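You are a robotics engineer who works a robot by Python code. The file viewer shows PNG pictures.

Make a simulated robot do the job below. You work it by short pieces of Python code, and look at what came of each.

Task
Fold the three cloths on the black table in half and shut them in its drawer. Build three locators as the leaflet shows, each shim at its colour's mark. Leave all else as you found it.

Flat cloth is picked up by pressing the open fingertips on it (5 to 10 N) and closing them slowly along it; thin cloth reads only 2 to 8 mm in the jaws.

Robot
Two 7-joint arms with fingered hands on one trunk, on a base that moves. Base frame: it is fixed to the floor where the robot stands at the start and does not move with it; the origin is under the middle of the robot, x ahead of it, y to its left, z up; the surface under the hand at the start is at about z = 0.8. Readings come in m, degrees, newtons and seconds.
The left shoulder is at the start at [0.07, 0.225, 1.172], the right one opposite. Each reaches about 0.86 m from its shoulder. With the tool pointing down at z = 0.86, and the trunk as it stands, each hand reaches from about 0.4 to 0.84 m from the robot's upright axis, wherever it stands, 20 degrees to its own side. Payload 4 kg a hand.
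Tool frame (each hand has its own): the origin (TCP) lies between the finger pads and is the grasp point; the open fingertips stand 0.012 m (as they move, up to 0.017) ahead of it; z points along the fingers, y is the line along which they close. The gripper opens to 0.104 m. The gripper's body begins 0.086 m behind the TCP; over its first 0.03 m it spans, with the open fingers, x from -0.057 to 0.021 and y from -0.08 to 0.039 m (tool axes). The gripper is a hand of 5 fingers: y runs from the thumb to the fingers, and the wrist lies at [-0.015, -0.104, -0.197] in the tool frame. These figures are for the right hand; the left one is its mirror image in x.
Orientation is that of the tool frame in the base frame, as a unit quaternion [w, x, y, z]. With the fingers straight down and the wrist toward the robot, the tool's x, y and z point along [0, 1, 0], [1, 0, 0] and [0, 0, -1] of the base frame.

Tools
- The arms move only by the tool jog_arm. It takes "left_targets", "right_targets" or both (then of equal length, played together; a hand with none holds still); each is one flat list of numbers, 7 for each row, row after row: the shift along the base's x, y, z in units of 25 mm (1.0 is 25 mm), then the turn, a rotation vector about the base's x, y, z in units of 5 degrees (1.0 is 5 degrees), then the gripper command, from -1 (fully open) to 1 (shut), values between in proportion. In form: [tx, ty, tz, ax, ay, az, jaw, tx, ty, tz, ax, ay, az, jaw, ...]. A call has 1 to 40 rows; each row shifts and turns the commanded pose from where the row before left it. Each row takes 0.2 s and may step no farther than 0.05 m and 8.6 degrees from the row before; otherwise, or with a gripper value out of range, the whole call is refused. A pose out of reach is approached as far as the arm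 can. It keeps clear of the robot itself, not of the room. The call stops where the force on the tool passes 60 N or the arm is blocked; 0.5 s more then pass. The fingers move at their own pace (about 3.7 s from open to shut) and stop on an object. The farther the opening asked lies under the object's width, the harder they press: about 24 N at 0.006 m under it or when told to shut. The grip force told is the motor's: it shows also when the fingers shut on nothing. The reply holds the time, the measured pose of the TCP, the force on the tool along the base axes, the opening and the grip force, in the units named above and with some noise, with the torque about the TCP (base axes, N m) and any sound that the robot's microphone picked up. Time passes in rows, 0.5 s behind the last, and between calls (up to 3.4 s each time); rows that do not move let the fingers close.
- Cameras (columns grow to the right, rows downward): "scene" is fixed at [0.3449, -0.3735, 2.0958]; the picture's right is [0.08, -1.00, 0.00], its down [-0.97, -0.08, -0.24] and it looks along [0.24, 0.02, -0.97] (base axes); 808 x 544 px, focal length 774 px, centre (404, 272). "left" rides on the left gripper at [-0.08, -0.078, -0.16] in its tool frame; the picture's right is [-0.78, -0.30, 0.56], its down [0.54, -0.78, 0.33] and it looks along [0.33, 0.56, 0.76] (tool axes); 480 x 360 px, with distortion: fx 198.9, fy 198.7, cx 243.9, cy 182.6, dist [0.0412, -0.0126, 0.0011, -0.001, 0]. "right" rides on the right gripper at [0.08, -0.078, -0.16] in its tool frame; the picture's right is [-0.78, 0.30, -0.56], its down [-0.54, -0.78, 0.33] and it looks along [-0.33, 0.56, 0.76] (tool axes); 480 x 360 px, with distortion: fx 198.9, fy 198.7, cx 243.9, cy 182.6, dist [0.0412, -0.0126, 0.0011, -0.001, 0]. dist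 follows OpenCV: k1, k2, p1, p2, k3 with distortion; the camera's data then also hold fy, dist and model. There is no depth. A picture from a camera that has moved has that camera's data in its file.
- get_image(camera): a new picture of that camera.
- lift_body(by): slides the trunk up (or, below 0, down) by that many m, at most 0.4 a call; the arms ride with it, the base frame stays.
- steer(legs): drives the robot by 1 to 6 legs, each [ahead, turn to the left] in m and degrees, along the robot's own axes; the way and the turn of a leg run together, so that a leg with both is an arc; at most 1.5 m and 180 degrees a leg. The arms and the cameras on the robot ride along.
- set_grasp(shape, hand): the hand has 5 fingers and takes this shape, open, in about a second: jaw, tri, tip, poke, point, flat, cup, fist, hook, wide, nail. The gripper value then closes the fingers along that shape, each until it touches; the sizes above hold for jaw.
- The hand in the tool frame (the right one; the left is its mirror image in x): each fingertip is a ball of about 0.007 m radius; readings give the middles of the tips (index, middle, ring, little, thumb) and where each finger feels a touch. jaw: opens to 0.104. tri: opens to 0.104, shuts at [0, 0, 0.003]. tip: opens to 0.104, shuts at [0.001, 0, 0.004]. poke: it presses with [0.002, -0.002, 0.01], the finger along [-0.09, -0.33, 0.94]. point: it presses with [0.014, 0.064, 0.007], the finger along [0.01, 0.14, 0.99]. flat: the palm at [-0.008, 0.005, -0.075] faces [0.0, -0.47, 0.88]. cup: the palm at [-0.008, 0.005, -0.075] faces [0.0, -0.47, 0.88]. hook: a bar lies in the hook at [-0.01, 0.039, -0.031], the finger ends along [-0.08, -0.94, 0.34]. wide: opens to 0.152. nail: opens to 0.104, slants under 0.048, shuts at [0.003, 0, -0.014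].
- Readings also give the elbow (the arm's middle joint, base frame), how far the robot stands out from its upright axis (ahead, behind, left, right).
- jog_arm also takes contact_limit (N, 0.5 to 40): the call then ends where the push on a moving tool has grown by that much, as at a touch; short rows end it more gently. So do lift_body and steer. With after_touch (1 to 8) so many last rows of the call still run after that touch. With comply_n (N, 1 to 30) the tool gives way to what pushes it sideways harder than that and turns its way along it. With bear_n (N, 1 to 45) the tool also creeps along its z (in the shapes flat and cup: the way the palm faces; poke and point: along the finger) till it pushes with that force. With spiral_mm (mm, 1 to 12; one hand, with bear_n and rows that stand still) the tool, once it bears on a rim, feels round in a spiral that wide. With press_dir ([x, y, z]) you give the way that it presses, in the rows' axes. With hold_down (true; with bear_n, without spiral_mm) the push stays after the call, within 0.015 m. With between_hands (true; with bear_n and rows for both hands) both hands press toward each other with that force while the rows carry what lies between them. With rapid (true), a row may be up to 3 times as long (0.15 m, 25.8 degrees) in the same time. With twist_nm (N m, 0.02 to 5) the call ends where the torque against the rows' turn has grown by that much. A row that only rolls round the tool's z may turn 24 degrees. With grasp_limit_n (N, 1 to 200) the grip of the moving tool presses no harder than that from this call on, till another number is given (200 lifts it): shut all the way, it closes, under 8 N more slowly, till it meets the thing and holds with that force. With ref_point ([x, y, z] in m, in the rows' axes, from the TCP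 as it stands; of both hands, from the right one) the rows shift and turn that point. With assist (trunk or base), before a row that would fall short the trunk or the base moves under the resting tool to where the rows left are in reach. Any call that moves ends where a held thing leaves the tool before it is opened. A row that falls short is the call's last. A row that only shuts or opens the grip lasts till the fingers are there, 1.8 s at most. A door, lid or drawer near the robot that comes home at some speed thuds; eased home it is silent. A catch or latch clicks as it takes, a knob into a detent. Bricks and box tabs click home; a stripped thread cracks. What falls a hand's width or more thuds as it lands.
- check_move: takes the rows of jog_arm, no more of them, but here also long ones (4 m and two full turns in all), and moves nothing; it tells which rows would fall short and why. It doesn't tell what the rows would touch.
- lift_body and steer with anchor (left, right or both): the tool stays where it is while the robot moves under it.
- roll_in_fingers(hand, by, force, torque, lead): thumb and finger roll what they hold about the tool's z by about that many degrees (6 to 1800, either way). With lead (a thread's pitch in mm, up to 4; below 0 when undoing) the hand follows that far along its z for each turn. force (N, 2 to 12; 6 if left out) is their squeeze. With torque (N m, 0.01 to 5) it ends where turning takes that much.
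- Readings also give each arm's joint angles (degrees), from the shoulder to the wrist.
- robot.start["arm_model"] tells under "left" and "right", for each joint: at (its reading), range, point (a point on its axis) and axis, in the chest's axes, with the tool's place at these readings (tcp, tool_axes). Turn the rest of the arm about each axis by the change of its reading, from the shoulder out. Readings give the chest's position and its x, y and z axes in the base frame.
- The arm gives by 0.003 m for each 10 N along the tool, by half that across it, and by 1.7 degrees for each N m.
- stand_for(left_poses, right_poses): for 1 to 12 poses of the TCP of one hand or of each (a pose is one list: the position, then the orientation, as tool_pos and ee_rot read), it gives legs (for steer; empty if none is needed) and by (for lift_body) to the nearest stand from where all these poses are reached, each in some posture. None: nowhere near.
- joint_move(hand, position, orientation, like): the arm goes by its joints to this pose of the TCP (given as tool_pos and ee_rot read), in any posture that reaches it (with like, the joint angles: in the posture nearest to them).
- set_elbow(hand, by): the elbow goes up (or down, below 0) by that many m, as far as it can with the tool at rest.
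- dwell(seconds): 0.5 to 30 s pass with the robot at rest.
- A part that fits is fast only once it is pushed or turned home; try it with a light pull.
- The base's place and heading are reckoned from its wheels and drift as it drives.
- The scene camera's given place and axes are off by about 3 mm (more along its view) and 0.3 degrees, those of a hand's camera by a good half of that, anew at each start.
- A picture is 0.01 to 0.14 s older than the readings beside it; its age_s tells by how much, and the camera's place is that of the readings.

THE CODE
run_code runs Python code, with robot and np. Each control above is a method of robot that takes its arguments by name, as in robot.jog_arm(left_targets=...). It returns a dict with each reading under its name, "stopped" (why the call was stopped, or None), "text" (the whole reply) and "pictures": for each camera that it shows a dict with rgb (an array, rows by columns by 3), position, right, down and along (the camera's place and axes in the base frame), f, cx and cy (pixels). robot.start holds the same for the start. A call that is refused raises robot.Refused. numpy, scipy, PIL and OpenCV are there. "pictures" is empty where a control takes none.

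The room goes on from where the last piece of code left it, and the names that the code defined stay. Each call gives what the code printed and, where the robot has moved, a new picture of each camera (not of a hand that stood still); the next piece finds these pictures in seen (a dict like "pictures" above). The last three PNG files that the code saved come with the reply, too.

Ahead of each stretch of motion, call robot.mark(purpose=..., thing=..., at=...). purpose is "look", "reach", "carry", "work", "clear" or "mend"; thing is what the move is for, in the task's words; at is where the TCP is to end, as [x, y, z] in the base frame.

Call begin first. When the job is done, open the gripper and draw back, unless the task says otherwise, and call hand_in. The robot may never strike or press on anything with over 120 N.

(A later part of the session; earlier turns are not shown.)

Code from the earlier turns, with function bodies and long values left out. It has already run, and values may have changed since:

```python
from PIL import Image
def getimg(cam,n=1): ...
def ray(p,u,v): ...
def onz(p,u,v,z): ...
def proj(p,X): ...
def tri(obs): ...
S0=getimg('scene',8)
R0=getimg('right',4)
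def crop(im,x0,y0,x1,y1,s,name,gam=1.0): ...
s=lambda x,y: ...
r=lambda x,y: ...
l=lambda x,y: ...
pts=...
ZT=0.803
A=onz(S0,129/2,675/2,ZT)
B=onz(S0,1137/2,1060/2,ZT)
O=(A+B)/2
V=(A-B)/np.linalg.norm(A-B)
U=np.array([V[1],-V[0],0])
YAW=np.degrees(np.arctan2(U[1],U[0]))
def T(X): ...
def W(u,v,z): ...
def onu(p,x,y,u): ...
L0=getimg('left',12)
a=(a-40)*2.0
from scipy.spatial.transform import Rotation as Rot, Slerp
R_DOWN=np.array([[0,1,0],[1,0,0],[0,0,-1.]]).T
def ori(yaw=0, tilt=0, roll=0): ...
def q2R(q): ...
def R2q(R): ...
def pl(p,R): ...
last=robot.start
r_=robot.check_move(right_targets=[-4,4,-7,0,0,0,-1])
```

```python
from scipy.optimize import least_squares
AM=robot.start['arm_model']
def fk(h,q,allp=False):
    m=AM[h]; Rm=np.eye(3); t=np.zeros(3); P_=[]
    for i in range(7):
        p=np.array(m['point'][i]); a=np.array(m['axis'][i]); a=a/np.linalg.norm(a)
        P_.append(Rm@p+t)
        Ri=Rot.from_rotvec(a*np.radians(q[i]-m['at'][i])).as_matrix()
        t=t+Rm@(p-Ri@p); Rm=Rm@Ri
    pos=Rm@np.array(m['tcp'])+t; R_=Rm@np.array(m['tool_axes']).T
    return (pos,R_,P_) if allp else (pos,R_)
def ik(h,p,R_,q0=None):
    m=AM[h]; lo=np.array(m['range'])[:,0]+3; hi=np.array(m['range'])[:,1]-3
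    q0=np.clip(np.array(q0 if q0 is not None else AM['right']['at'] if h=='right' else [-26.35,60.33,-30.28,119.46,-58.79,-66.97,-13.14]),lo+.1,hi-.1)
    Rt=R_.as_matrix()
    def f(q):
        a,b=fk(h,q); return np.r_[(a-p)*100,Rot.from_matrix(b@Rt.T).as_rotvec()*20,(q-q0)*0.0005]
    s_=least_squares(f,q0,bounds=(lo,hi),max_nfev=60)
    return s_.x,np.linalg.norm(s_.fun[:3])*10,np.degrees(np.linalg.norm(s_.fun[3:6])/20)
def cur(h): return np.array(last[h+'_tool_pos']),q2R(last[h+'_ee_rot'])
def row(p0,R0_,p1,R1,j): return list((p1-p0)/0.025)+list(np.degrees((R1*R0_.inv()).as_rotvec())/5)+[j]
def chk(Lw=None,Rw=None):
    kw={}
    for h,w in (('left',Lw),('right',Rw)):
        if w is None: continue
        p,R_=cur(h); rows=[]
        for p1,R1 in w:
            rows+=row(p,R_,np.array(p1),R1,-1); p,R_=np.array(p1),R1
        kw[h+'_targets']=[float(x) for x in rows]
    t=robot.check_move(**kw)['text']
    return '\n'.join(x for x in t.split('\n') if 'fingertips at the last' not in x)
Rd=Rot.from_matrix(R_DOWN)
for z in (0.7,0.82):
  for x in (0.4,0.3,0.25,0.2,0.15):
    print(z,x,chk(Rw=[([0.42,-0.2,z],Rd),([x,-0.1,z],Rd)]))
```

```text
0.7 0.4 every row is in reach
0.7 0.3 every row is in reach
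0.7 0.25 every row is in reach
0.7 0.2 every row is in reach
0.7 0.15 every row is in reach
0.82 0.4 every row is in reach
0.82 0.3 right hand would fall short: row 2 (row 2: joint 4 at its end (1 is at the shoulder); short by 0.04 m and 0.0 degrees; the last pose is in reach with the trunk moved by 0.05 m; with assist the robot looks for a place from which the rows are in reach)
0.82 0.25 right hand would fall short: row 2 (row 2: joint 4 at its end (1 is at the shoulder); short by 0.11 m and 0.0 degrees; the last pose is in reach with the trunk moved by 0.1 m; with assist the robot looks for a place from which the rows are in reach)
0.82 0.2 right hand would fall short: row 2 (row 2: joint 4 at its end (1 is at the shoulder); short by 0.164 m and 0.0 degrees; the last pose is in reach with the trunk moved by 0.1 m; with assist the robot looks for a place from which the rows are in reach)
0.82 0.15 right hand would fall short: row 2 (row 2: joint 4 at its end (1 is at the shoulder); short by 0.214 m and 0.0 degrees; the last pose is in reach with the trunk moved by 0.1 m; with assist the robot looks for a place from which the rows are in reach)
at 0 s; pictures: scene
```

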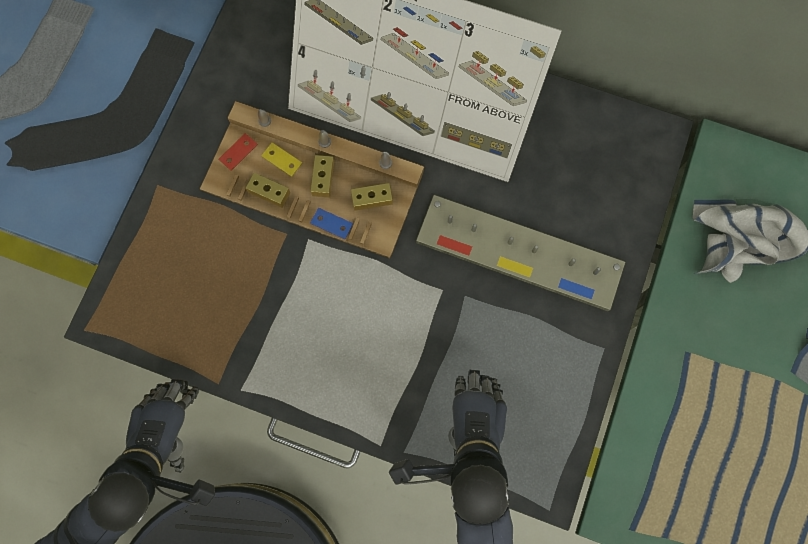

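```python
for z in (0.66,0.74):
  for x in (0.15,0.1,0.05,0.0,-0.05):
    print(z,x,chk(Rw=[([0.42,-0.2,z],Rd),([0.25,0.0,z],Rd),([x,0.0,z],Rd)]))
print(chk(Rw=[([0.42,-0.3,0.7],Rd),([-0.1,-0.3,0.65],Rd),([-0.1,0.0,0.65],Rd)]))
```

```text
0.66 0.15 every row is in reach
0.66 0.1 right hand would fall short: row 3 (row 3: the arm would meet the robot's body; short by 0.025 m and 0.0 degrees; another posture of the arm reaches the last pose; with assist the robot looks for a place from which the rows are in reach)
0.66 0.05 right hand would fall short: row 3 (row 3: the arm would meet the robot's body; short by 0.075 m and 0.0 degrees; no clear posture reaches the last pose from here; it does with the base -0.1 m ahead and 0.0 to the left; it does with the tool turned by [0.0, 15.0, 0.0] degrees about the base axes; with assist the robot looks for a place from which the rows are in reach)
0.66 0.0 right hand would fall short: row 3 (row 3: the arm would meet the robot's body; short by 0.125 m and 0.0 degrees; no clear posture reaches the last pose from here; it does with the base -0.1 m ahead and 0.0 to the left; with assist the robot looks for a place from which the rows are in reach)
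0.66 -0.05 right hand would fall short: row 3 (row 3: the arm would meet the robot's body; short by 0.175 m and 0.0 degrees; no clear posture reaches the last pose from here; it does with the base 0.2 m ahead and 0.0 to the left; with assist the robot looks for a place from which the rows are in reach)
0.74 0.15 every row is in reach
0.74 0.1 every row is in reach
0.74 0.05 right hand would fall short: row 3 (row 3: the arm would meet the robot's body; short by 0.05 m and 0.0 degrees; no clear posture reaches the last pose from here; it does with the base -0.1 m ahead and 0.0 to the left; it does with the tool turned by [11.0, 11.0, 0.0] degrees about the base axes; with assist the robot looks for a place from which the rows are in reach)
0.74 0.0 right hand would fall short: row 3 (row 3: the arm would meet the robot's body; short by 0.1 m and 0.0 degrees; no clear posture reaches the last pose from here; it does with the base -0.1 m ahead and 0.0 to the left; with assist the robot looks for a place from which the rows are in reach)
0.74 -0.05 right hand would fall short: row 3 (row 3: the arm would meet the robot's body; short by 0.15 m and 0.0 degrees; no clear posture reaches the last pose from here; it does with the base 0.2 m ahead and 0.0 to the left; with assist the robot looks for a place from which the rows are in reach)
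right hand would fall short: row 3 (row 3: the arm would meet the robot's body; short by 0.109 m and 0.0 degrees; no clear posture reaches the last pose from here; it does with the base -0.2 m ahead and 0.0 to the left; with assist the robot looks for a place from which the rows are in reach)
at 0 s; pictures: scene
```

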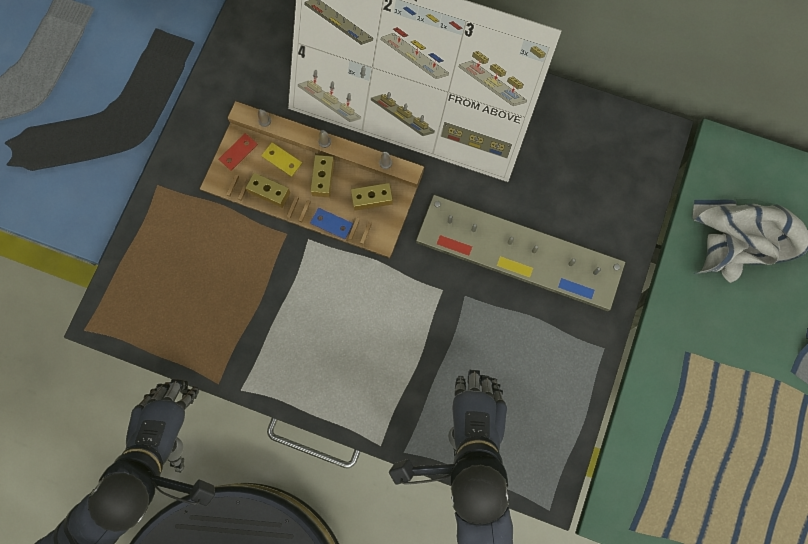

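```python
def to_robot(stand,p,R_):
    # stand=(u,v,heading in table axes,lift) -> pose as seen by a robot at the origin with the start trunk height
    u,v,hd,dz=stand
    Rb=Rot.from_euler('z',YAW+hd,degrees=True); pb=W(u,v,0)
    return Rb.inv().apply(np.array(p)-pb)-np.array([0,0,dz]),Rb.inv()*R_
def wrist(h,p,R_): return p+R_.apply([-0.015 if h=='right' else 0.015,-0.104,-0.197])
def sdist(h,stand,p,R_):
    p,R_=to_robot(stand,p,R_)
    return np.linalg.norm(wrist(h,p,R_)-np.array([0.07,0.225 if h=='left' else -0.225,1.172]))
def clothposes(vc):
    vd=np.clip(vc,-0.26,0.26); out={}
    for h,sg in (('left',1),('right',-1)):
        R_=ori(-8*sg)
        out[h]=[(W(0.16,vc+0.1*sg,0.815),R_),(W(0.14,vc+0.1*sg,0.96),R_),(W(-0.04,vd+0.1*sg,0.95),R_),(W(-0.2,vd+0.1*sg,0.83),R_),(W(-0.2,vd+0.1*sg,0.70),R_),(W(-0.08,vd+0.1*sg,0.70),R_)]
    return out
for name,vc,stands in (('white',0,[(-0.553,0.086,0,0),(-0.553,0.086,-8,0.03),(-0.5,0.09,-8,0.08),(-0.45,0.0,0,0.1)]),
   ('brown',0.29,[(-0.553,0.086,15,0),(-0.5,0.09,15,0.05),(-0.45,0.0,25,0.08),(-0.45,0.0,20,0.1),(-0.45,0.1,15,0.1)]),
   ('grey',-0.286,[(-0.45,0.0,-25,0.08),(-0.45,0.0,-20,0.1),(-0.45,-0.05,-25,0.1)])):
    cp=clothposes(vc)
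    for st in stands:
        print(name,st,[np.round([sdist(h,st,*x) for x in cp[h]],2).tolist() for h in cp])
        print('    ',chk([to_robot(st,*x) for x in cp['left']],[to_robot(st,*x) for x in cp['right']])[:600])
for st in [(-0.553,0.086,0,0),(-0.6,0.08,0,0),(-0.56,0.066,15.6,0)]:
    w=[(W(-0.09,-0.03,0.80),ori(0,45)),(W(-0.033,-0.03,0.71),ori(0,45)),(W(-0.2,-0.03,0.71),ori(0,45)),(W(-0.33,-0.03,0.71),ori(0,45))]
    print(st,chk(Rw=[to_robot(st,*x) for x in w]))
```

```text
white (-0.553, 0.086, 0, 0) [[0.59, 0.55, 0.39, 0.3, 0.38, 0.45], [0.57, 0.52, 0.34, 0.23, 0.33, 0.41]]
     right hand would fall short: row 4 (row 4: joint 4 at its end (1 is at the shoulder); short by 0.011 m and 0.0 degrees; another posture of the arm reaches the last pose; with assist the robot looks for a place from which the rows are in reach)
white (-0.553, 0.086, -8, 0.03) [[0.57, 0.52, 0.36, 0.29, 0.38, 0.44], [0.6, 0.56, 0.38, 0.28, 0.37, 0.45]]
     every row is in reach
white (-0.5, 0.09, -8, 0.08) [[0.55, 0.48, 0.33, 0.3, 0.41, 0.45], [0.57, 0.51, 0.34, 0.28, 0.39, 0.45]]
     every row is in reach
white (-0.45, 0.0, 0, 0.1) [[0.52, 0.44, 0.29, 0.27, 0.4, 0.44], [0.52, 0.44, 0.29, 0.27, 0.4, 0.44]]
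     every row is in reach
brown (-0.553, 0.086, 15, 0) [[0.63, 0.59, 0.41, 0.29, 0.37, 0.46], [0.58, 0.54, 0.38, 0.31, 0.39, 0.44]]
     every row is in reach
brown (-0.5, 0.09, 15, 0.05) [[0.6, 0.54, 0.36, 0.28, 0.38, 0.45], [0.55, 0.5, 0.34, 0.32, 0.41, 0.45]]
     every row is in reach
brown (-0.45, 0.0, 25, 0.08) [[0.62, 0.56, 0.39, 0.33, 0.43, 0.49], [0.54, 0.48, 0.36, 0.38, 0.47, 0.48]]
     every row is in reach
brown (-0.45, 0.0, 20, 0.1) [[0.61, 0.55, 0.38, 0.33, 0.44, 0.49], [0.57, 0.5, 0.38, 0.4, 0.49, 0.51]]
     every row is in reach
brown (-0.45, 0.1, 15, 0.1) [[0.57, 0.5, 0.33, 0.29, 0.4, 0.46], [0.53, 0.46, 0.32, 0.34, 0.44, 0.46]]
     every row is in reach
grey (-0.45, 0.0, -25, 0.08) [[0.54, 0.48, 0.36, 0.38, 0.47, 0.48], [0.62, 0.56, 0.39, 0.33, 0.43, 0.49]]
     every row is in reach
grey (-0.45, 0.0, -20, 0.1) [[0.57, 0.5, 0.38, 0.4, 0.49, 0.51], [0.61, 0.54, 0.38, 0.33, 0.44, 0.49]]
     every row is in reach
grey (-0.45, -0.05, -25, 0.1) [[0.52, 0.45, 0.32, 0.35, 0.45, 0.47], [0.61, 0.55, 0.38, 0.32, 0.43, 0.49]]
     every row is in reach
(-0.553, 0.086, 0, 0) every row is in reach
(-0.6, 0.08, 0, 0) every row is in reach
(-0.56, 0.066, 15.6, 0) every row is in reach
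at 0 s; pictures: scene
```

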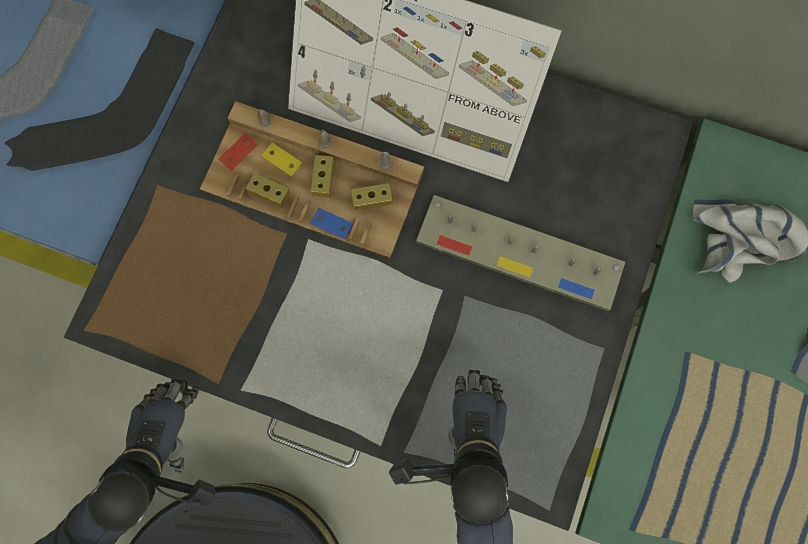

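```python
from scipy.ndimage import gaussian_filter1d
JAW={'left':-1.0,'right':-1.0}
def w2j(w): return float(np.clip(1-w/0.052,-1,1))
KEYS=['tool_pos','contact_force','ft_torque','gripper_width','finger_force']
def show(r,hands=('left','right'),full=False):
    global last
    last={**last,**{k:v for k,v in r.items() if k!='pictures'}}
    if full: print(r['text']); return
    print('t',r.get('time'),'stopped:',r['stopped'])
    for h in hands:
        if h+'_tool_pos' in r:
            print(' ',h,'T',T(r[h+'_tool_pos']),'F',r.get(h+'_contact_force'),'M',r.get(h+'_ft_torque'),'w',r.get(h+'_gripper_width'),'grip',r.get(h+'_finger_force'),'q',r.get(h+'_joint angles'))
    for ln in r['text'].split('\n'):
        k=ln.split(':')[0]
        if k in robot.start or k in ('time',): continue
        print('  |',ln)
def plan(way,step=0.035,astep=7.0,smooth=0.6,ease=True,start=None,nmin=1):
    # way: {hand:[(p,R,width or None),...]}, equal counts; returns {hand:rows}
    hs=list(way); K=len(way[hs[0]]); nodes={}
    for h in hs:
        p,R_=cur(h) if start is None else start[h]
        nd=[(p,R_,JAW[h])]
        for w in way[h]:
            nd.append((np.array(w[0],float) if w[0] is not None else nd[-1][0],w[1] if w[1] is not None else nd[-1][1],nd[-1][2] if len(w)<3 or w[2] is None else w2j(w[2])))
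        nodes[h]=nd
    cost=[max(max(np.linalg.norm(nodes[h][i+1][0]-nodes[h][i][0])/step,np.degrees((nodes[h][i+1][1]*nodes[h][i][1].inv()).magnitude())/astep,1e-3) for h in hs) for i in range(K)]
    s=np.r_[0,np.cumsum(cost)]; S=s[-1]
    n=max(nmin,int(np.ceil(S+(1.6 if ease and S>1.2 else 0))))
    wv=np.ones(n)
    if ease and n>=3: wv[0]=0.5; wv[-1]=0.4
    if ease and n>=5: wv[1]=0.85; wv[-2]=0.75
    ss=np.r_[0,np.cumsum(wv)]/wv.sum()*S
    dense=np.linspace(0,S,401); out={}
    for h in hs:
        nd=nodes[h]; Pd=np.stack([np.interp(dense,s,[x[0][k] for x in nd]) for k in range(3)],1)
        if smooth>0 and K>1:
            pad=np.r_[2*Pd[0]-Pd[:0:-1],Pd,2*Pd[-1]-Pd[-2::-1]]
            Pd=gaussian_filter1d(pad,min(smooth/S*400,90),axis=0,mode='nearest')[400:801]
        Ps=np.stack([np.interp(ss,dense,Pd[:,k]) for k in range(3)],1); Ps[0]=nd[0][0]; Ps[-1]=nd[-1][0]
        Rs=Slerp(s,Rot.concatenate([x[1] for x in nd]))(np.clip(ss,0,S))
        js=np.interp(ss,s,[x[2] for x in nd])
        out[h]=[row(Ps[i],Rs[i],Ps[i+1],Rs[i+1],js[i+1]) for i in range(n)]
    return out
def flat(rows): return [float(x) for r_ in rows for x in r_]
def check(rows):
    t=robot.check_move(**{h+'_targets':flat(v) for h,v in rows.items()})['text']
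    return '\n'.join(x for x in t.split('\n') if 'fingertips at the last' not in x)
def jog(rows,full=False,**kw):
    r=robot.jog_arm(**{h+'_targets':flat(v) for h,v in rows.items()},**kw)
    for h in rows: JAW[h]=float(rows[h][-1][6])
    show(r,tuple(rows),full); return r
def go(left=None,right=None,step=0.035,astep=7.0,smooth=0.6,ease=True,nmin=1,force=False,full=False,hold=0,**kw):
    way={h:w for h,w in (('left',left),('right',right)) if w is not None}
    rows=plan(way,step,astep,smooth,ease,nmin=nmin)
    for h in rows: rows[h]+= [[0]*6+[rows[h][-1][6]]]*hold
    c=check(rows)
    if 'every row is in reach' not in c and not force:
        print('NOT MOVED',c); raise RuntimeError('reach')
    return jog(rows,full,**kw)
def mark(purpose,thing,at): robot.mark(purpose=purpose,thing=thing,at=[float(x) for x in at])
def standT():
    x,y,hd=last['robot x, y, heading']; t=T([x,y,0]); return (round(t[0],4),round(t[1],4),round(hd-YAW,2))
st=(-0.54,0.072,15.6,0)
w=[(W(-0.09,-0.02,0.80),ori(0,50)),(W(-0.033,-0.02,0.71),ori(0,50)),(W(-0.2,-0.02,0.71),ori(0,50)),(W(-0.32,-0.02,0.71),ori(0,50))]
print(chk(Rw=[to_robot(st,*x) for x in w]))
w=[(W(-0.09,-0.04,0.80),ori(0,50)),(W(-0.033,-0.04,0.71),ori(0,50)),(W(-0.2,-0.04,0.71),ori(0,50)),(W(-0.32,-0.04,0.71),ori(0,50))]
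print(chk(Rw=[to_robot(st,*x) for x in w]))
mark('reach','drawer handle',W(-0.033,-0.03,0.71))
r_=robot.steer(legs=[[-0.125,0]]); show(r_,full=True)
print(standT())
```

```text
every row is in reach
every row is in reach
time: 1.9
left_tool_pos: [0.2497, -0.0225, 0.8607]
left_ee_rot: [-0.001, 0.707, 0.707, 0.0]
left_contact_force: [-0.1, 0.2, -0.1]
left_ft_torque: [0.09, 0.01, 0.11]
left_gripper_width: 0.1037
left_finger_force: 0.1
left_shape: jaw
left_fingertips: [[-0.006, 0.0582, 0.0028], [0.0111, 0.0589, 0.0032], [0.0283, 0.0613, 0.0006], [0.0433, 0.0567, -0.0192], [0.0, -0.0589, 0.002]]
left_joint angles: [8.1, -5.8, -50.3, 126.1, -27.0, -108.7, 36.1]
left_elbow: [0.005, 0.177, 0.851]
right_tool_pos: [0.2982, -0.4549, 0.8908]
right_ee_rot: [0.0, 0.707, 0.707, -0.001]
right_contact_force: [-0.7, 0.8, -0.4]
right_ft_torque: [0.02, -0.05, -0.1]
right_gripper_width: 0.1037
right_finger_force: 0.0
right_shape: jaw
right_fingertips: [[0.0059, 0.0584, 0.0026], [-0.0108, 0.0588, 0.0037], [-0.0271, 0.0591, 0.0003], [-0.0434, 0.0574, -0.0194], [0.0007, -0.0595, 0.0023]]
right_joint angles: [-26.4, 60.3, 30.3, 119.5, 58.8, -67.0, 13.1]
right_elbow: [-0.107, -0.516, 1.026]
trunk travel left (down, up): [-0.667, 0.273]
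robot x, y, heading: [-0.1231, -0.0006, 0.0]
stands out: [0.5, 0.27, 0.31, 0.59]
chest position: [-0.1227, 0.0, 1.1722]
chest axes: [[1.0, -0.0013, -0.0009], [0.0013, 1.0, 0.0002], [0.0009, -0.0002, 1.0]]
(np.float64(-0.543), np.float64(0.0705), np.float64(15.62))
at 2 s; pictures: scene, right, left
```

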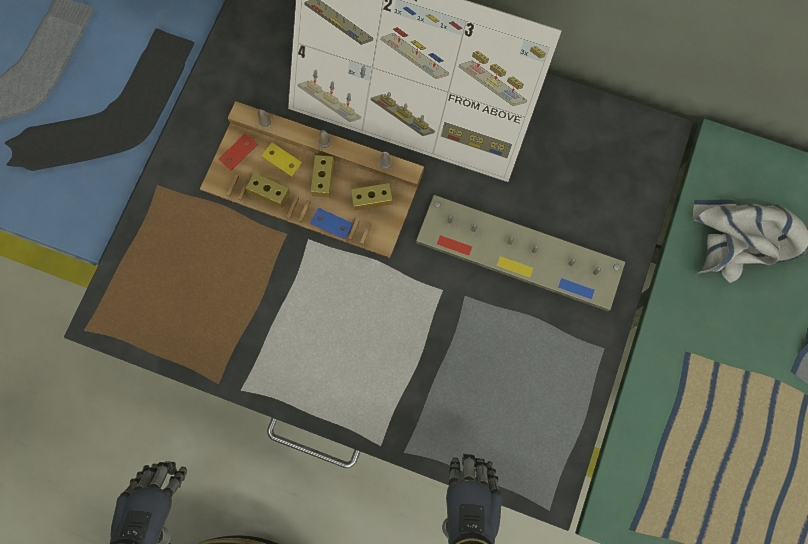

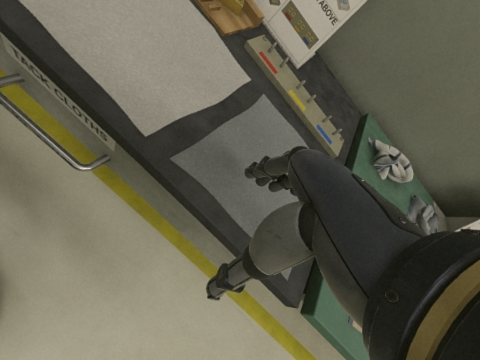

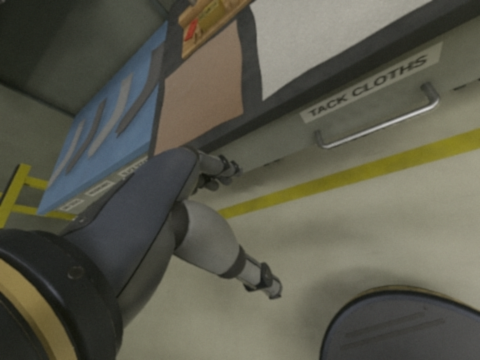

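```python
S1=getimg('scene',8); R1=getimg('right',6); L1=getimg('left',6)
crop(R1['rgb'],0,0,480,360,3,'r.png',0.6)
crop(L1['rgb'],0,0,480,360,3,'l.png',0.6)
```

```text
at 2 s; pictures: r.png, l.png
```

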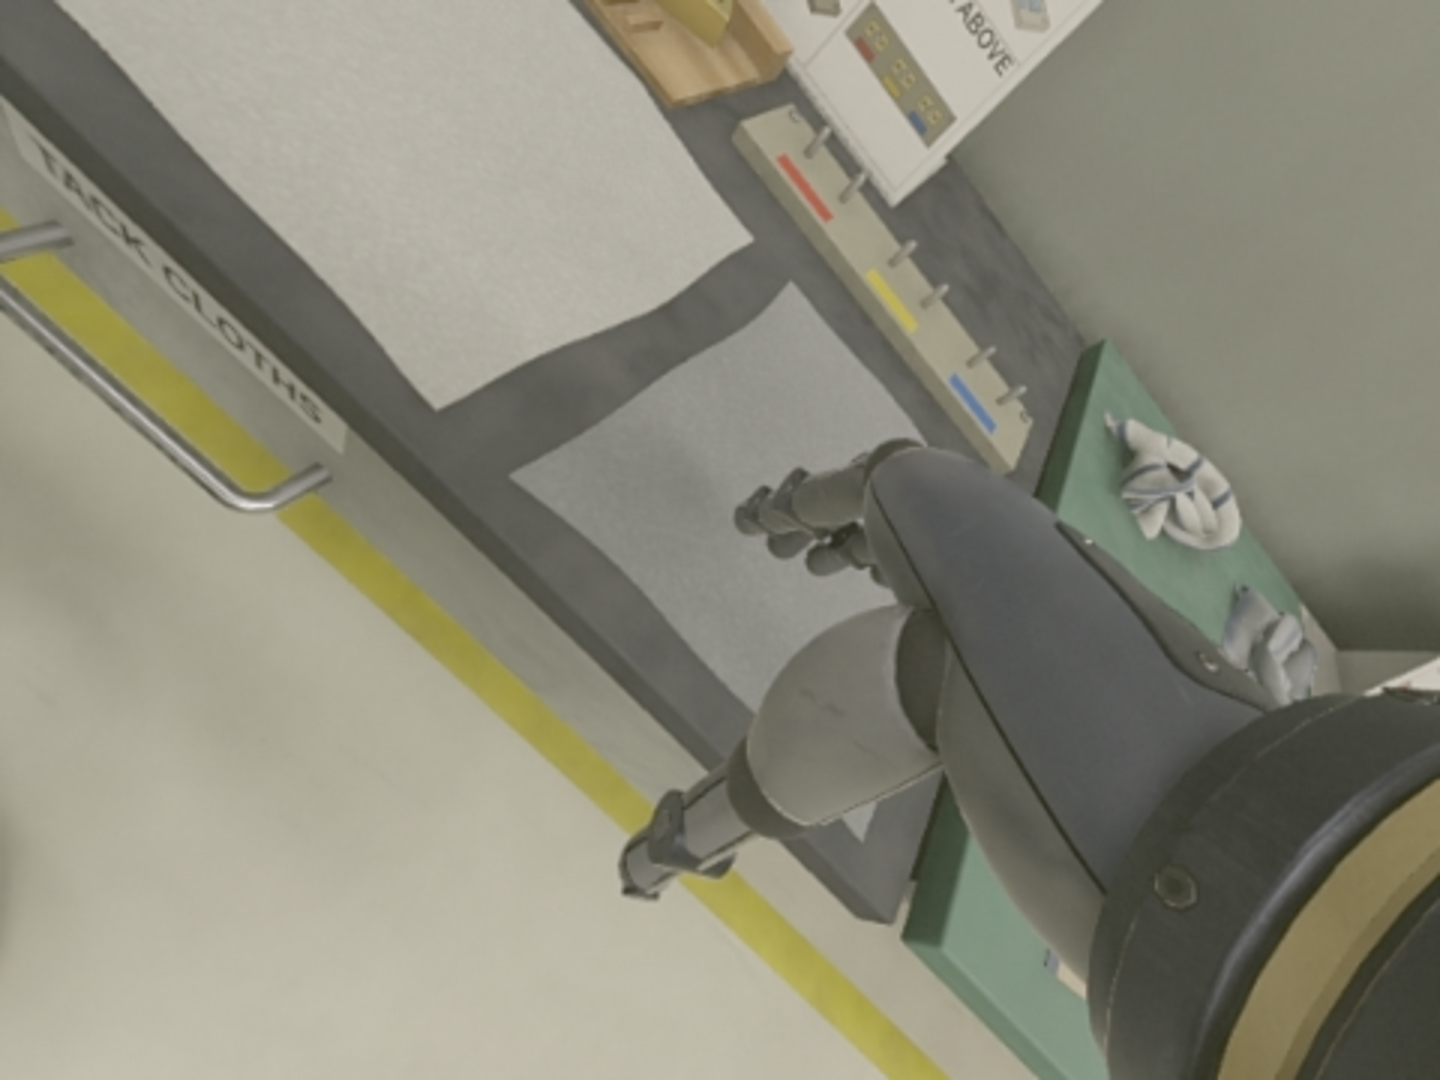

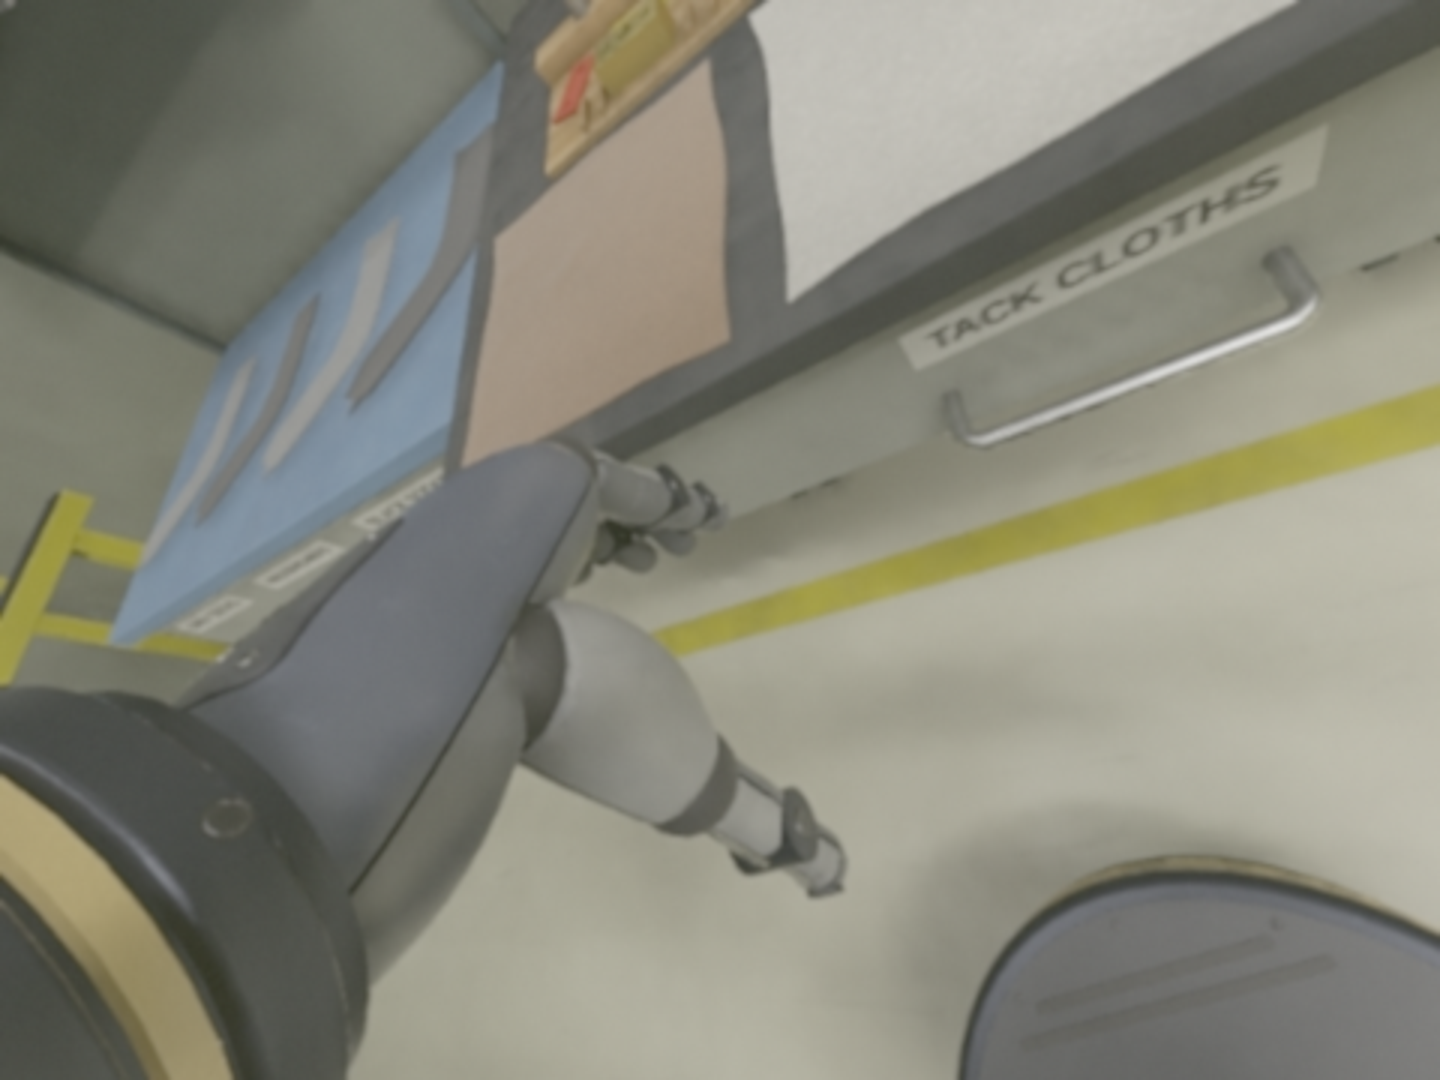

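```python
r1=lambda x,y:(R1,x/3,y/3); l1=lambda x,y:(L1,x/3,y/3)
for k,v in {'Rcorner':[r1(252,503),l1(1303,303),s(702,928)],'Rroot':[r1(322,475),l1(1279,259)],'Lroot':[r1(62,234),l1(953,400)],'Lcorner':[l1(976,437),s(543,872),l(1112,615)],
 'label BR':[r1(341,454),l1(1314,186)],'label TR':[r1(347,429),l1(1329,123)],'white NR':[r1(437,411),r(204,672),s(763,892)],'whiteNL':[l1(789,303),l(892,467),s(482,780)]}.items():
    X,e=tri(v); print(k,T(X),np.round(e,4))
    if len(v)==3: X,e=tri(v[:2]); print('   ',T(X),np.round(e,4))
for p,x,y in [(L1,1360,268),(L1,800,490),(L1,1329,115),(L1,1250,100),(R1,770,860),(R1,740,868),(R1,870,925),(R1,890,900)]:
    print(x,y,onu(p,x/3,y/3,0.0),onu(p,x/3,y/3,0.015))
```

```text
Rcorner [-0.0248 -0.0729  0.6912] [0.0008 0.0049 0.0048]
    [-0.0216 -0.071   0.6872] [0.002 0.002]
Rroot [ 0.0129 -0.0746  0.6816] [0.0007 0.0007]
Lroot [0.0129 0.0877 0.68  ] [0.0001 0.0001]
Lcorner [-0.0301  0.0784  0.6957] [0.002  0.0058 0.0038]
    [-0.0315  0.0762  0.6982] [0.0038 0.0038]
label BR [ 0.014  -0.0831  0.7208] [0.0007 0.0007]
label TR [ 0.0141 -0.0845  0.7516] [0.0017 0.0017]
white NR [ 0.0203 -0.1185  0.8125] [0.0008 0.0027 0.0022]
    [ 0.0231 -0.1161  0.8057] [0.0001 0.0001]
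whiteNL [0.0222 0.1353 0.8055] [0.002  0.0028 0.0048]
    [0.023  0.138  0.8048] [0.0003 0.0003]
1360 268 [-0.     -0.1018  0.6673] [ 0.015  -0.1117  0.6444]
800 490 [-0.      0.207   0.6685] [0.015  0.217  0.6457]
1329 115 [ 0.     -0.0747  0.7731] [ 0.015  -0.0829  0.757 ]
1250 100 [ 0.     -0.0487  0.7987] [ 0.015  -0.0553  0.7842]
770 860 [-0.     -0.3874  0.7632] [ 0.015  -0.4133  0.7239]
740 868 [-0.     -0.3989  0.7216] [ 0.015  -0.4264  0.6767]
870 925 [-0.     -0.4343  0.7954] [ 0.015  -0.4666  0.7605]
890 900 [ 0.     -0.4081  0.8302] [ 0.015  -0.4369  0.8001]
at 2 s; pictures: none, as the robot has not moved
```

```python
HB=W(-0.026,-0.02,0.685); RH=ori(0,50)
mark('reach','drawer handle',HB)
pre=HB-RH.apply([0,0,0.045])
r_=go(right=[(W(-0.10,-0.15,0.85),ori(6,22),0.08),(pre,RH,0.045)],smooth=1.2)
print(last['right_fingertips'])
R2=getimg('right',4); crop(R2['rgb'],0,0,480,360,3,'r.png',0.6)
print(proj(R2,[W(-0.026,v,0.685) for v in (-0.05,0,0.05)])*3)
```

```text
t 5.6 stopped: None
  right T [-0.0608 -0.0191  0.7144] F [-2.4, -0.5, 0.7] M [-0.09, 0.21, 0.29] w 0.0435 grip 0.0 q [-23.4, 12.0, -21.0, 99.9, -102.6, -40.6, 111.5]
  | right joints allow a turn about the tool's z of: [50.0, -40.0]
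[[0.0065, 0.0297, 0.0038], [-0.0106, 0.0304, 0.0047], [-0.0269, 0.0301, 0.0003], [-0.0429, 0.0317, -0.0123], [-0.0001, -0.0302, 0.0035]]
[[716.8569 720.8853]
 [609.8821 660.8065]
 [484.0883 590.9941]]
at 6 s; pictures: scene, right, r.png
```

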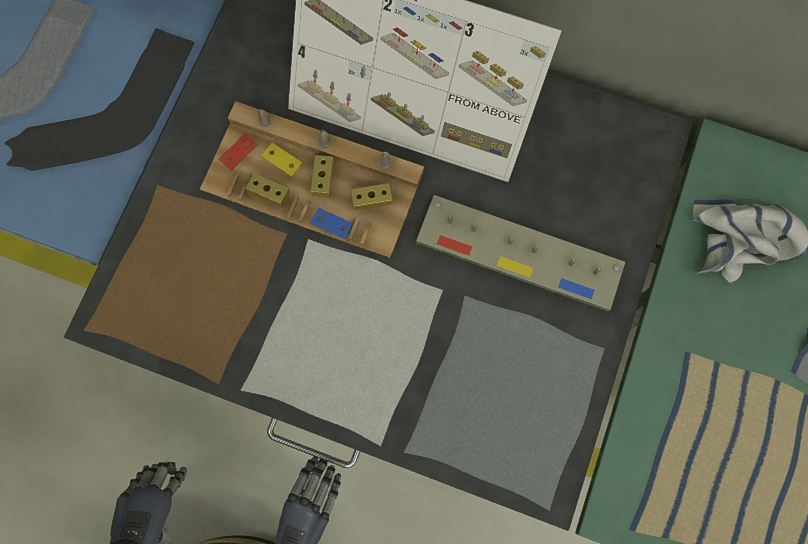

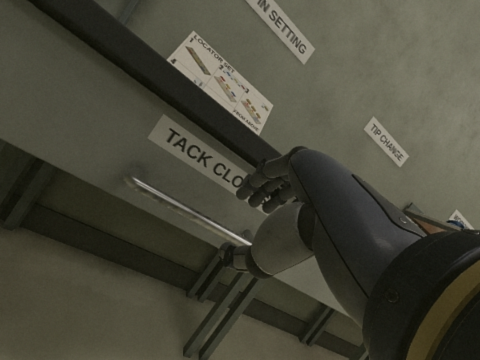

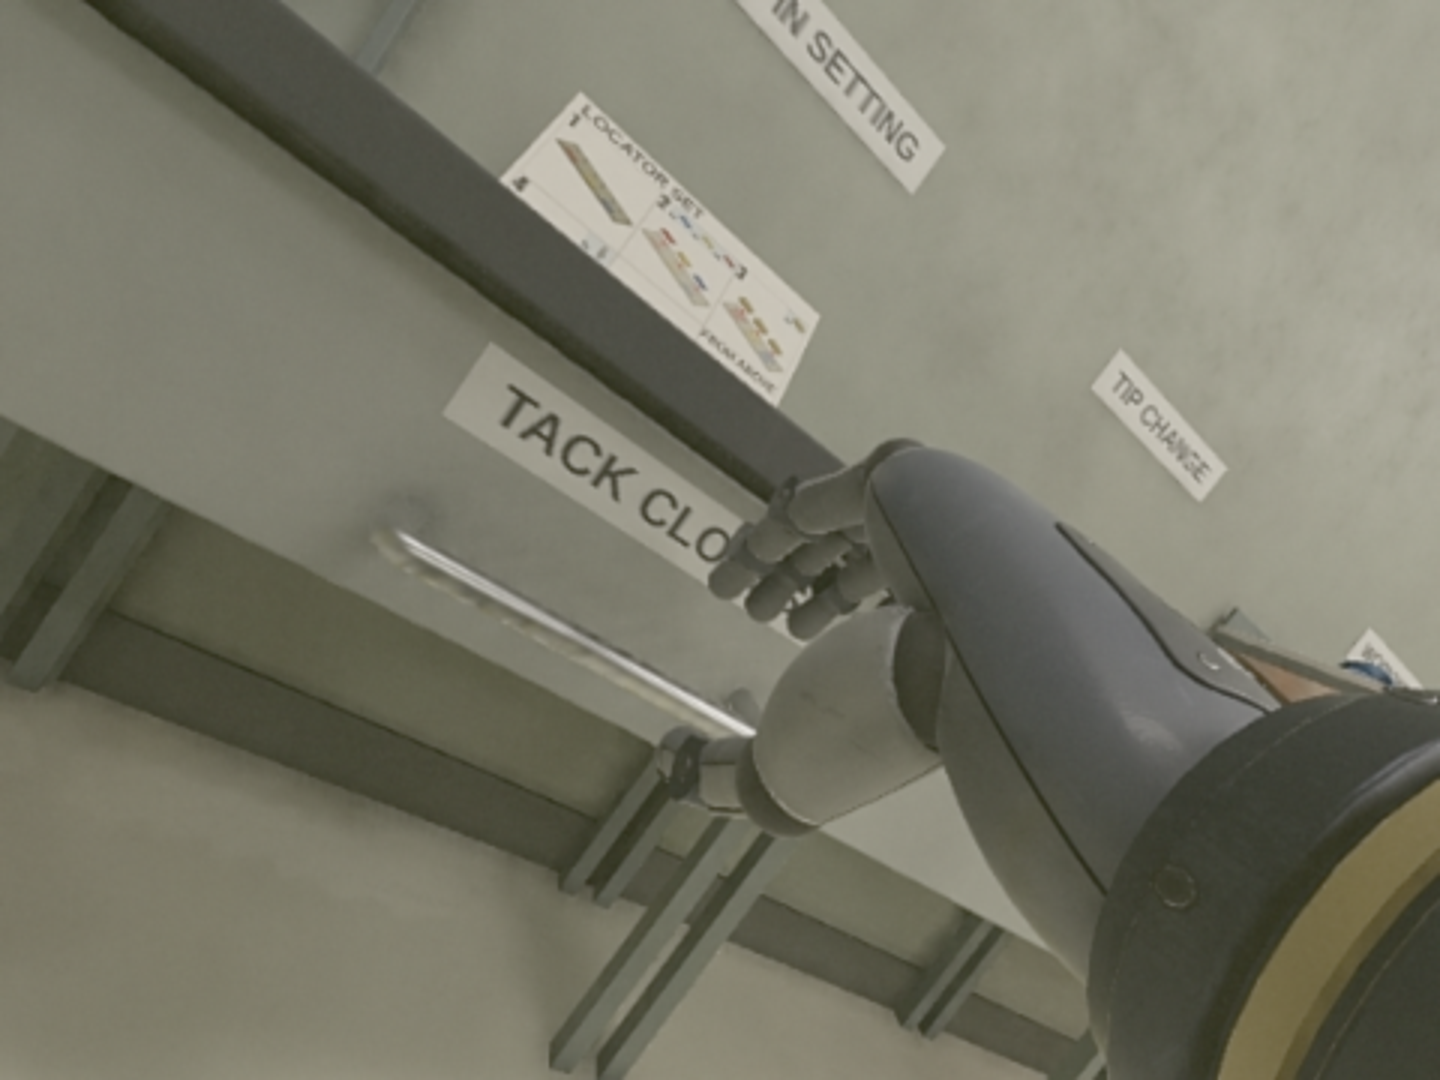

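```python
print(T(onz(R1,120/3,398/3,0.685)),T(onz(L1,1150/3,374/3,0.685)))
g=W(-0.028,-0.02,0.685)+RH.apply([0,0,0.005])
mark('reach','drawer handle',g)
r_=go(right=[(g,RH,0.034)],step=0.02)
r_=jog({'right':[[0]*6+[1.0]]},full=True)
```

```text
[-0.0269  0.0004  0.685 ] [-0.0247 -0.007   0.685 ]
t 7.1 stopped: None
  right T [-0.0248 -0.0212  0.682 ] F [-1.0, -0.3, 2.0] M [0.0, 0.44, 0.23] w 0.0336 grip 0.1 q [-16.0, 13.2, -22.0, 89.3, -104.0, -40.9, 118.2]
  | right joints allow a turn about the tool's z of: [50.0, -320.0]
time: 9.1
left_tool_pos: [0.2496, -0.0227, 0.8607]
left_ee_rot: [-0.001, 0.707, 0.707, 0.0]
left_contact_force: [-0.8, -0.1, 0.2]
left_mean force: [-0.78, -0.17, 0.2]
left_ft_torque: [0.22, -0.19, 0.12]
left_gripper_width: 0.1037
left_finger_force: 0.1
left_shape: jaw
left_fingertips: [[-0.006, 0.0582, 0.0028], [0.0111, 0.0589, 0.0032], [0.0283, 0.0613, 0.0006], [0.0433, 0.0567, -0.0192], [0.0, -0.0589, 0.002]]
left_joint angles: [8.2, -5.9, -50.3, 126.1, -27.0, -108.8, 36.1]
left_elbow: [0.006, 0.176, 0.85]
right_tool_pos: [0.3527, -0.23, 0.6807]
right_ee_rot: [0.339, 0.72, 0.55, 0.252]
right_contact_force: [3.9, -2.0, 1.7]
right_mean force: [0.2, -0.72, 2.39]
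right_ft_torque: [-0.18, 0.53, -0.15]
right_gripper_width: 0.0018
right_finger_force: 24.4
right_shape: jaw
right_fingertips: [[0.0127, 0.0083, 0.004], [-0.0105, 0.0089, 0.0032], [-0.028, 0.0108, -0.0002], [-0.0417, 0.0086, -0.0118], [0.0009, -0.0075, 0.0034]]
right_touch: [[0.0126, 0.0065, -0.0021], [-0.0117, 0.006, -0.0018], [-0.0277, 0.0072, -0.0021], [-0.0437, 0.0074, -0.006], [0.0009, -0.0038, -0.0035]]
right_joint angles: [-15.8, 13.1, -22.0, 88.8, -104.3, -41.2, 118.0]
right_elbow: [-0.124, -0.292, 0.856]
right joints allow a turn about the tool's z of: [50.0, -320.0]
trunk travel left (down, up): [-0.667, 0.273]
robot x, y, heading: [-0.1231, -0.0006, 0.0]
stands out: [0.5, 0.27, 0.31, 0.36]
chest position: [-0.1228, -0.0001, 1.1717]
chest axes: [[1.0, -0.0013, -0.0008], [0.0013, 1.0, 0.0004], [0.0008, -0.0004, 1.0]]
at 9 s; pictures: scene, right
```

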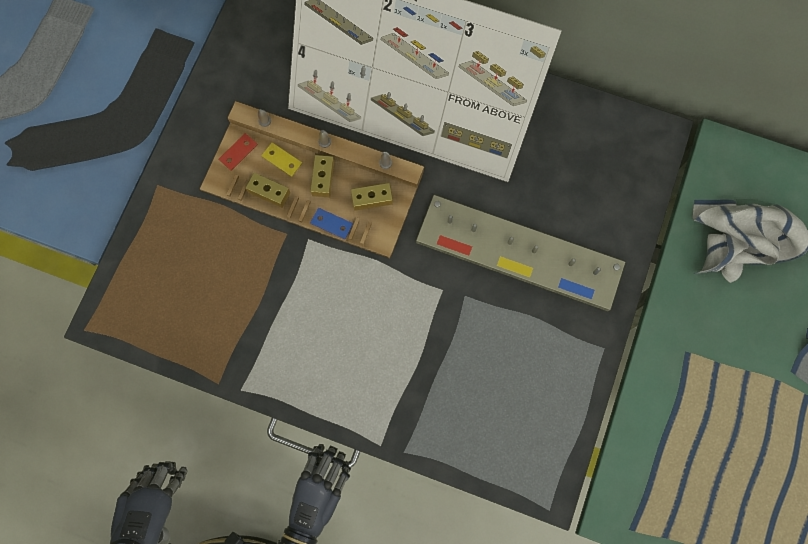

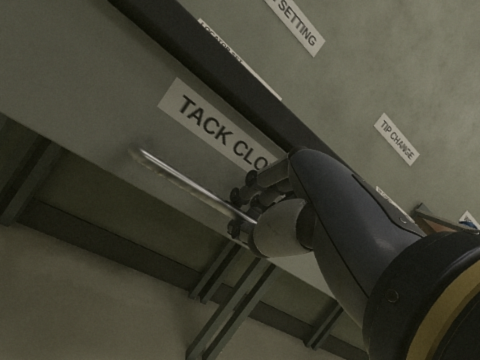

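```python
def rel(d,n,j,rv=(0,0,0)): return [list(np.array(d)/n/0.025)+list(np.array(rv)/n/5)+[j]]*n
mark('work','drawer',W(-0.30,-0.02,0.682))
r_=jog({'right':rel(-U*0.03,3,1.0)},contact_limit=35)
if r_['stopped'] is None:
    rows={'right':rel(-U*0.012,1,1.0)+rel(-U*0.14,7,1.0)+rel(-U*0.012,1,1.0)}
    print(check(rows)); r_=jog(rows)
```

```text
t 10.7 stopped: None
  right T [-0.048  -0.0218  0.68  ] F [16.1, -2.7, 0.7] M [-0.25, 0.39, 0.07] w 0.0016 grip 23.5 q [-19.1, 13.7, -23.4, 91.0, -105.7, -43.4, 118.9]
  | right_touch: [[0.0076, 0.0084, -0.001], [-0.0119, 0.007, 0.0004], [-0.0281, 0.007, -0.0019], [-0.0438, 0.0072, -0.0062], [0.0006, -0.0031, -0.0025]]
  | right joints allow a turn about the tool's z of: [50.0, -310.0]
every row is in reach
t 12.9 stopped: None
  right T [-0.212  -0.0214  0.6791] F [15.6, -1.9, 1.2] M [-0.18, 0.61, -0.18] w 0.0016 grip 24.3 q [-37.7, 14.7, -31.9, 96.7, -118.6, -58.8, 125.8]
  | right_touch: [[0.0006, 0.0091, -0.0024], [-0.0111, 0.0081, -0.0001], [-0.0273, 0.0094, -0.0017], [-0.044, 0.0079, -0.0083], [0.0008, -0.0018, -0.0019]]
  | right joints allow a turn about the tool's z of: [60.0, -130.0]
at 13 s; pictures: scene, right
```

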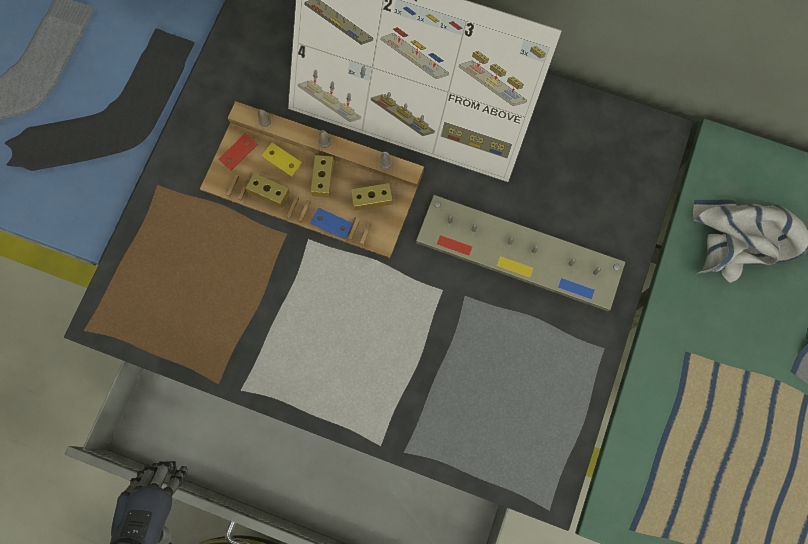

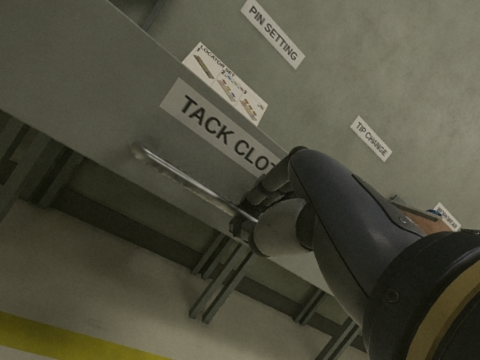

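```python
mark('work','drawer',W(-0.32,-0.02,0.682))
rows={'right':rel(-U*0.11,8,1.0)}
print(check(rows))
if 'every' in check(rows): r_=jog(rows,contact_limit=14)
S2=getimg('scene',6); L2=getimg('left',6)
crop(S2['rgb'],0,300,600,544,2.6,'s.png',0.6)
crop(L2['rgb'],0,0,480,360,3,'l.png',0.6)
```

```text
right hand would fall short: row 8 (row 8: the arm would meet the robot's body; short by 0.005 m and 0.0 degrees; no clear posture reaches the last pose from here; it does with the base -0.1 m ahead and 0.0 to the left; it does with the tool turned by [4.0, 14.0, 0.0] degrees about the base axes; with assist the robot looks for a place from which the rows are in reach)
at 13 s; pictures: scene, s.png, l.png
```

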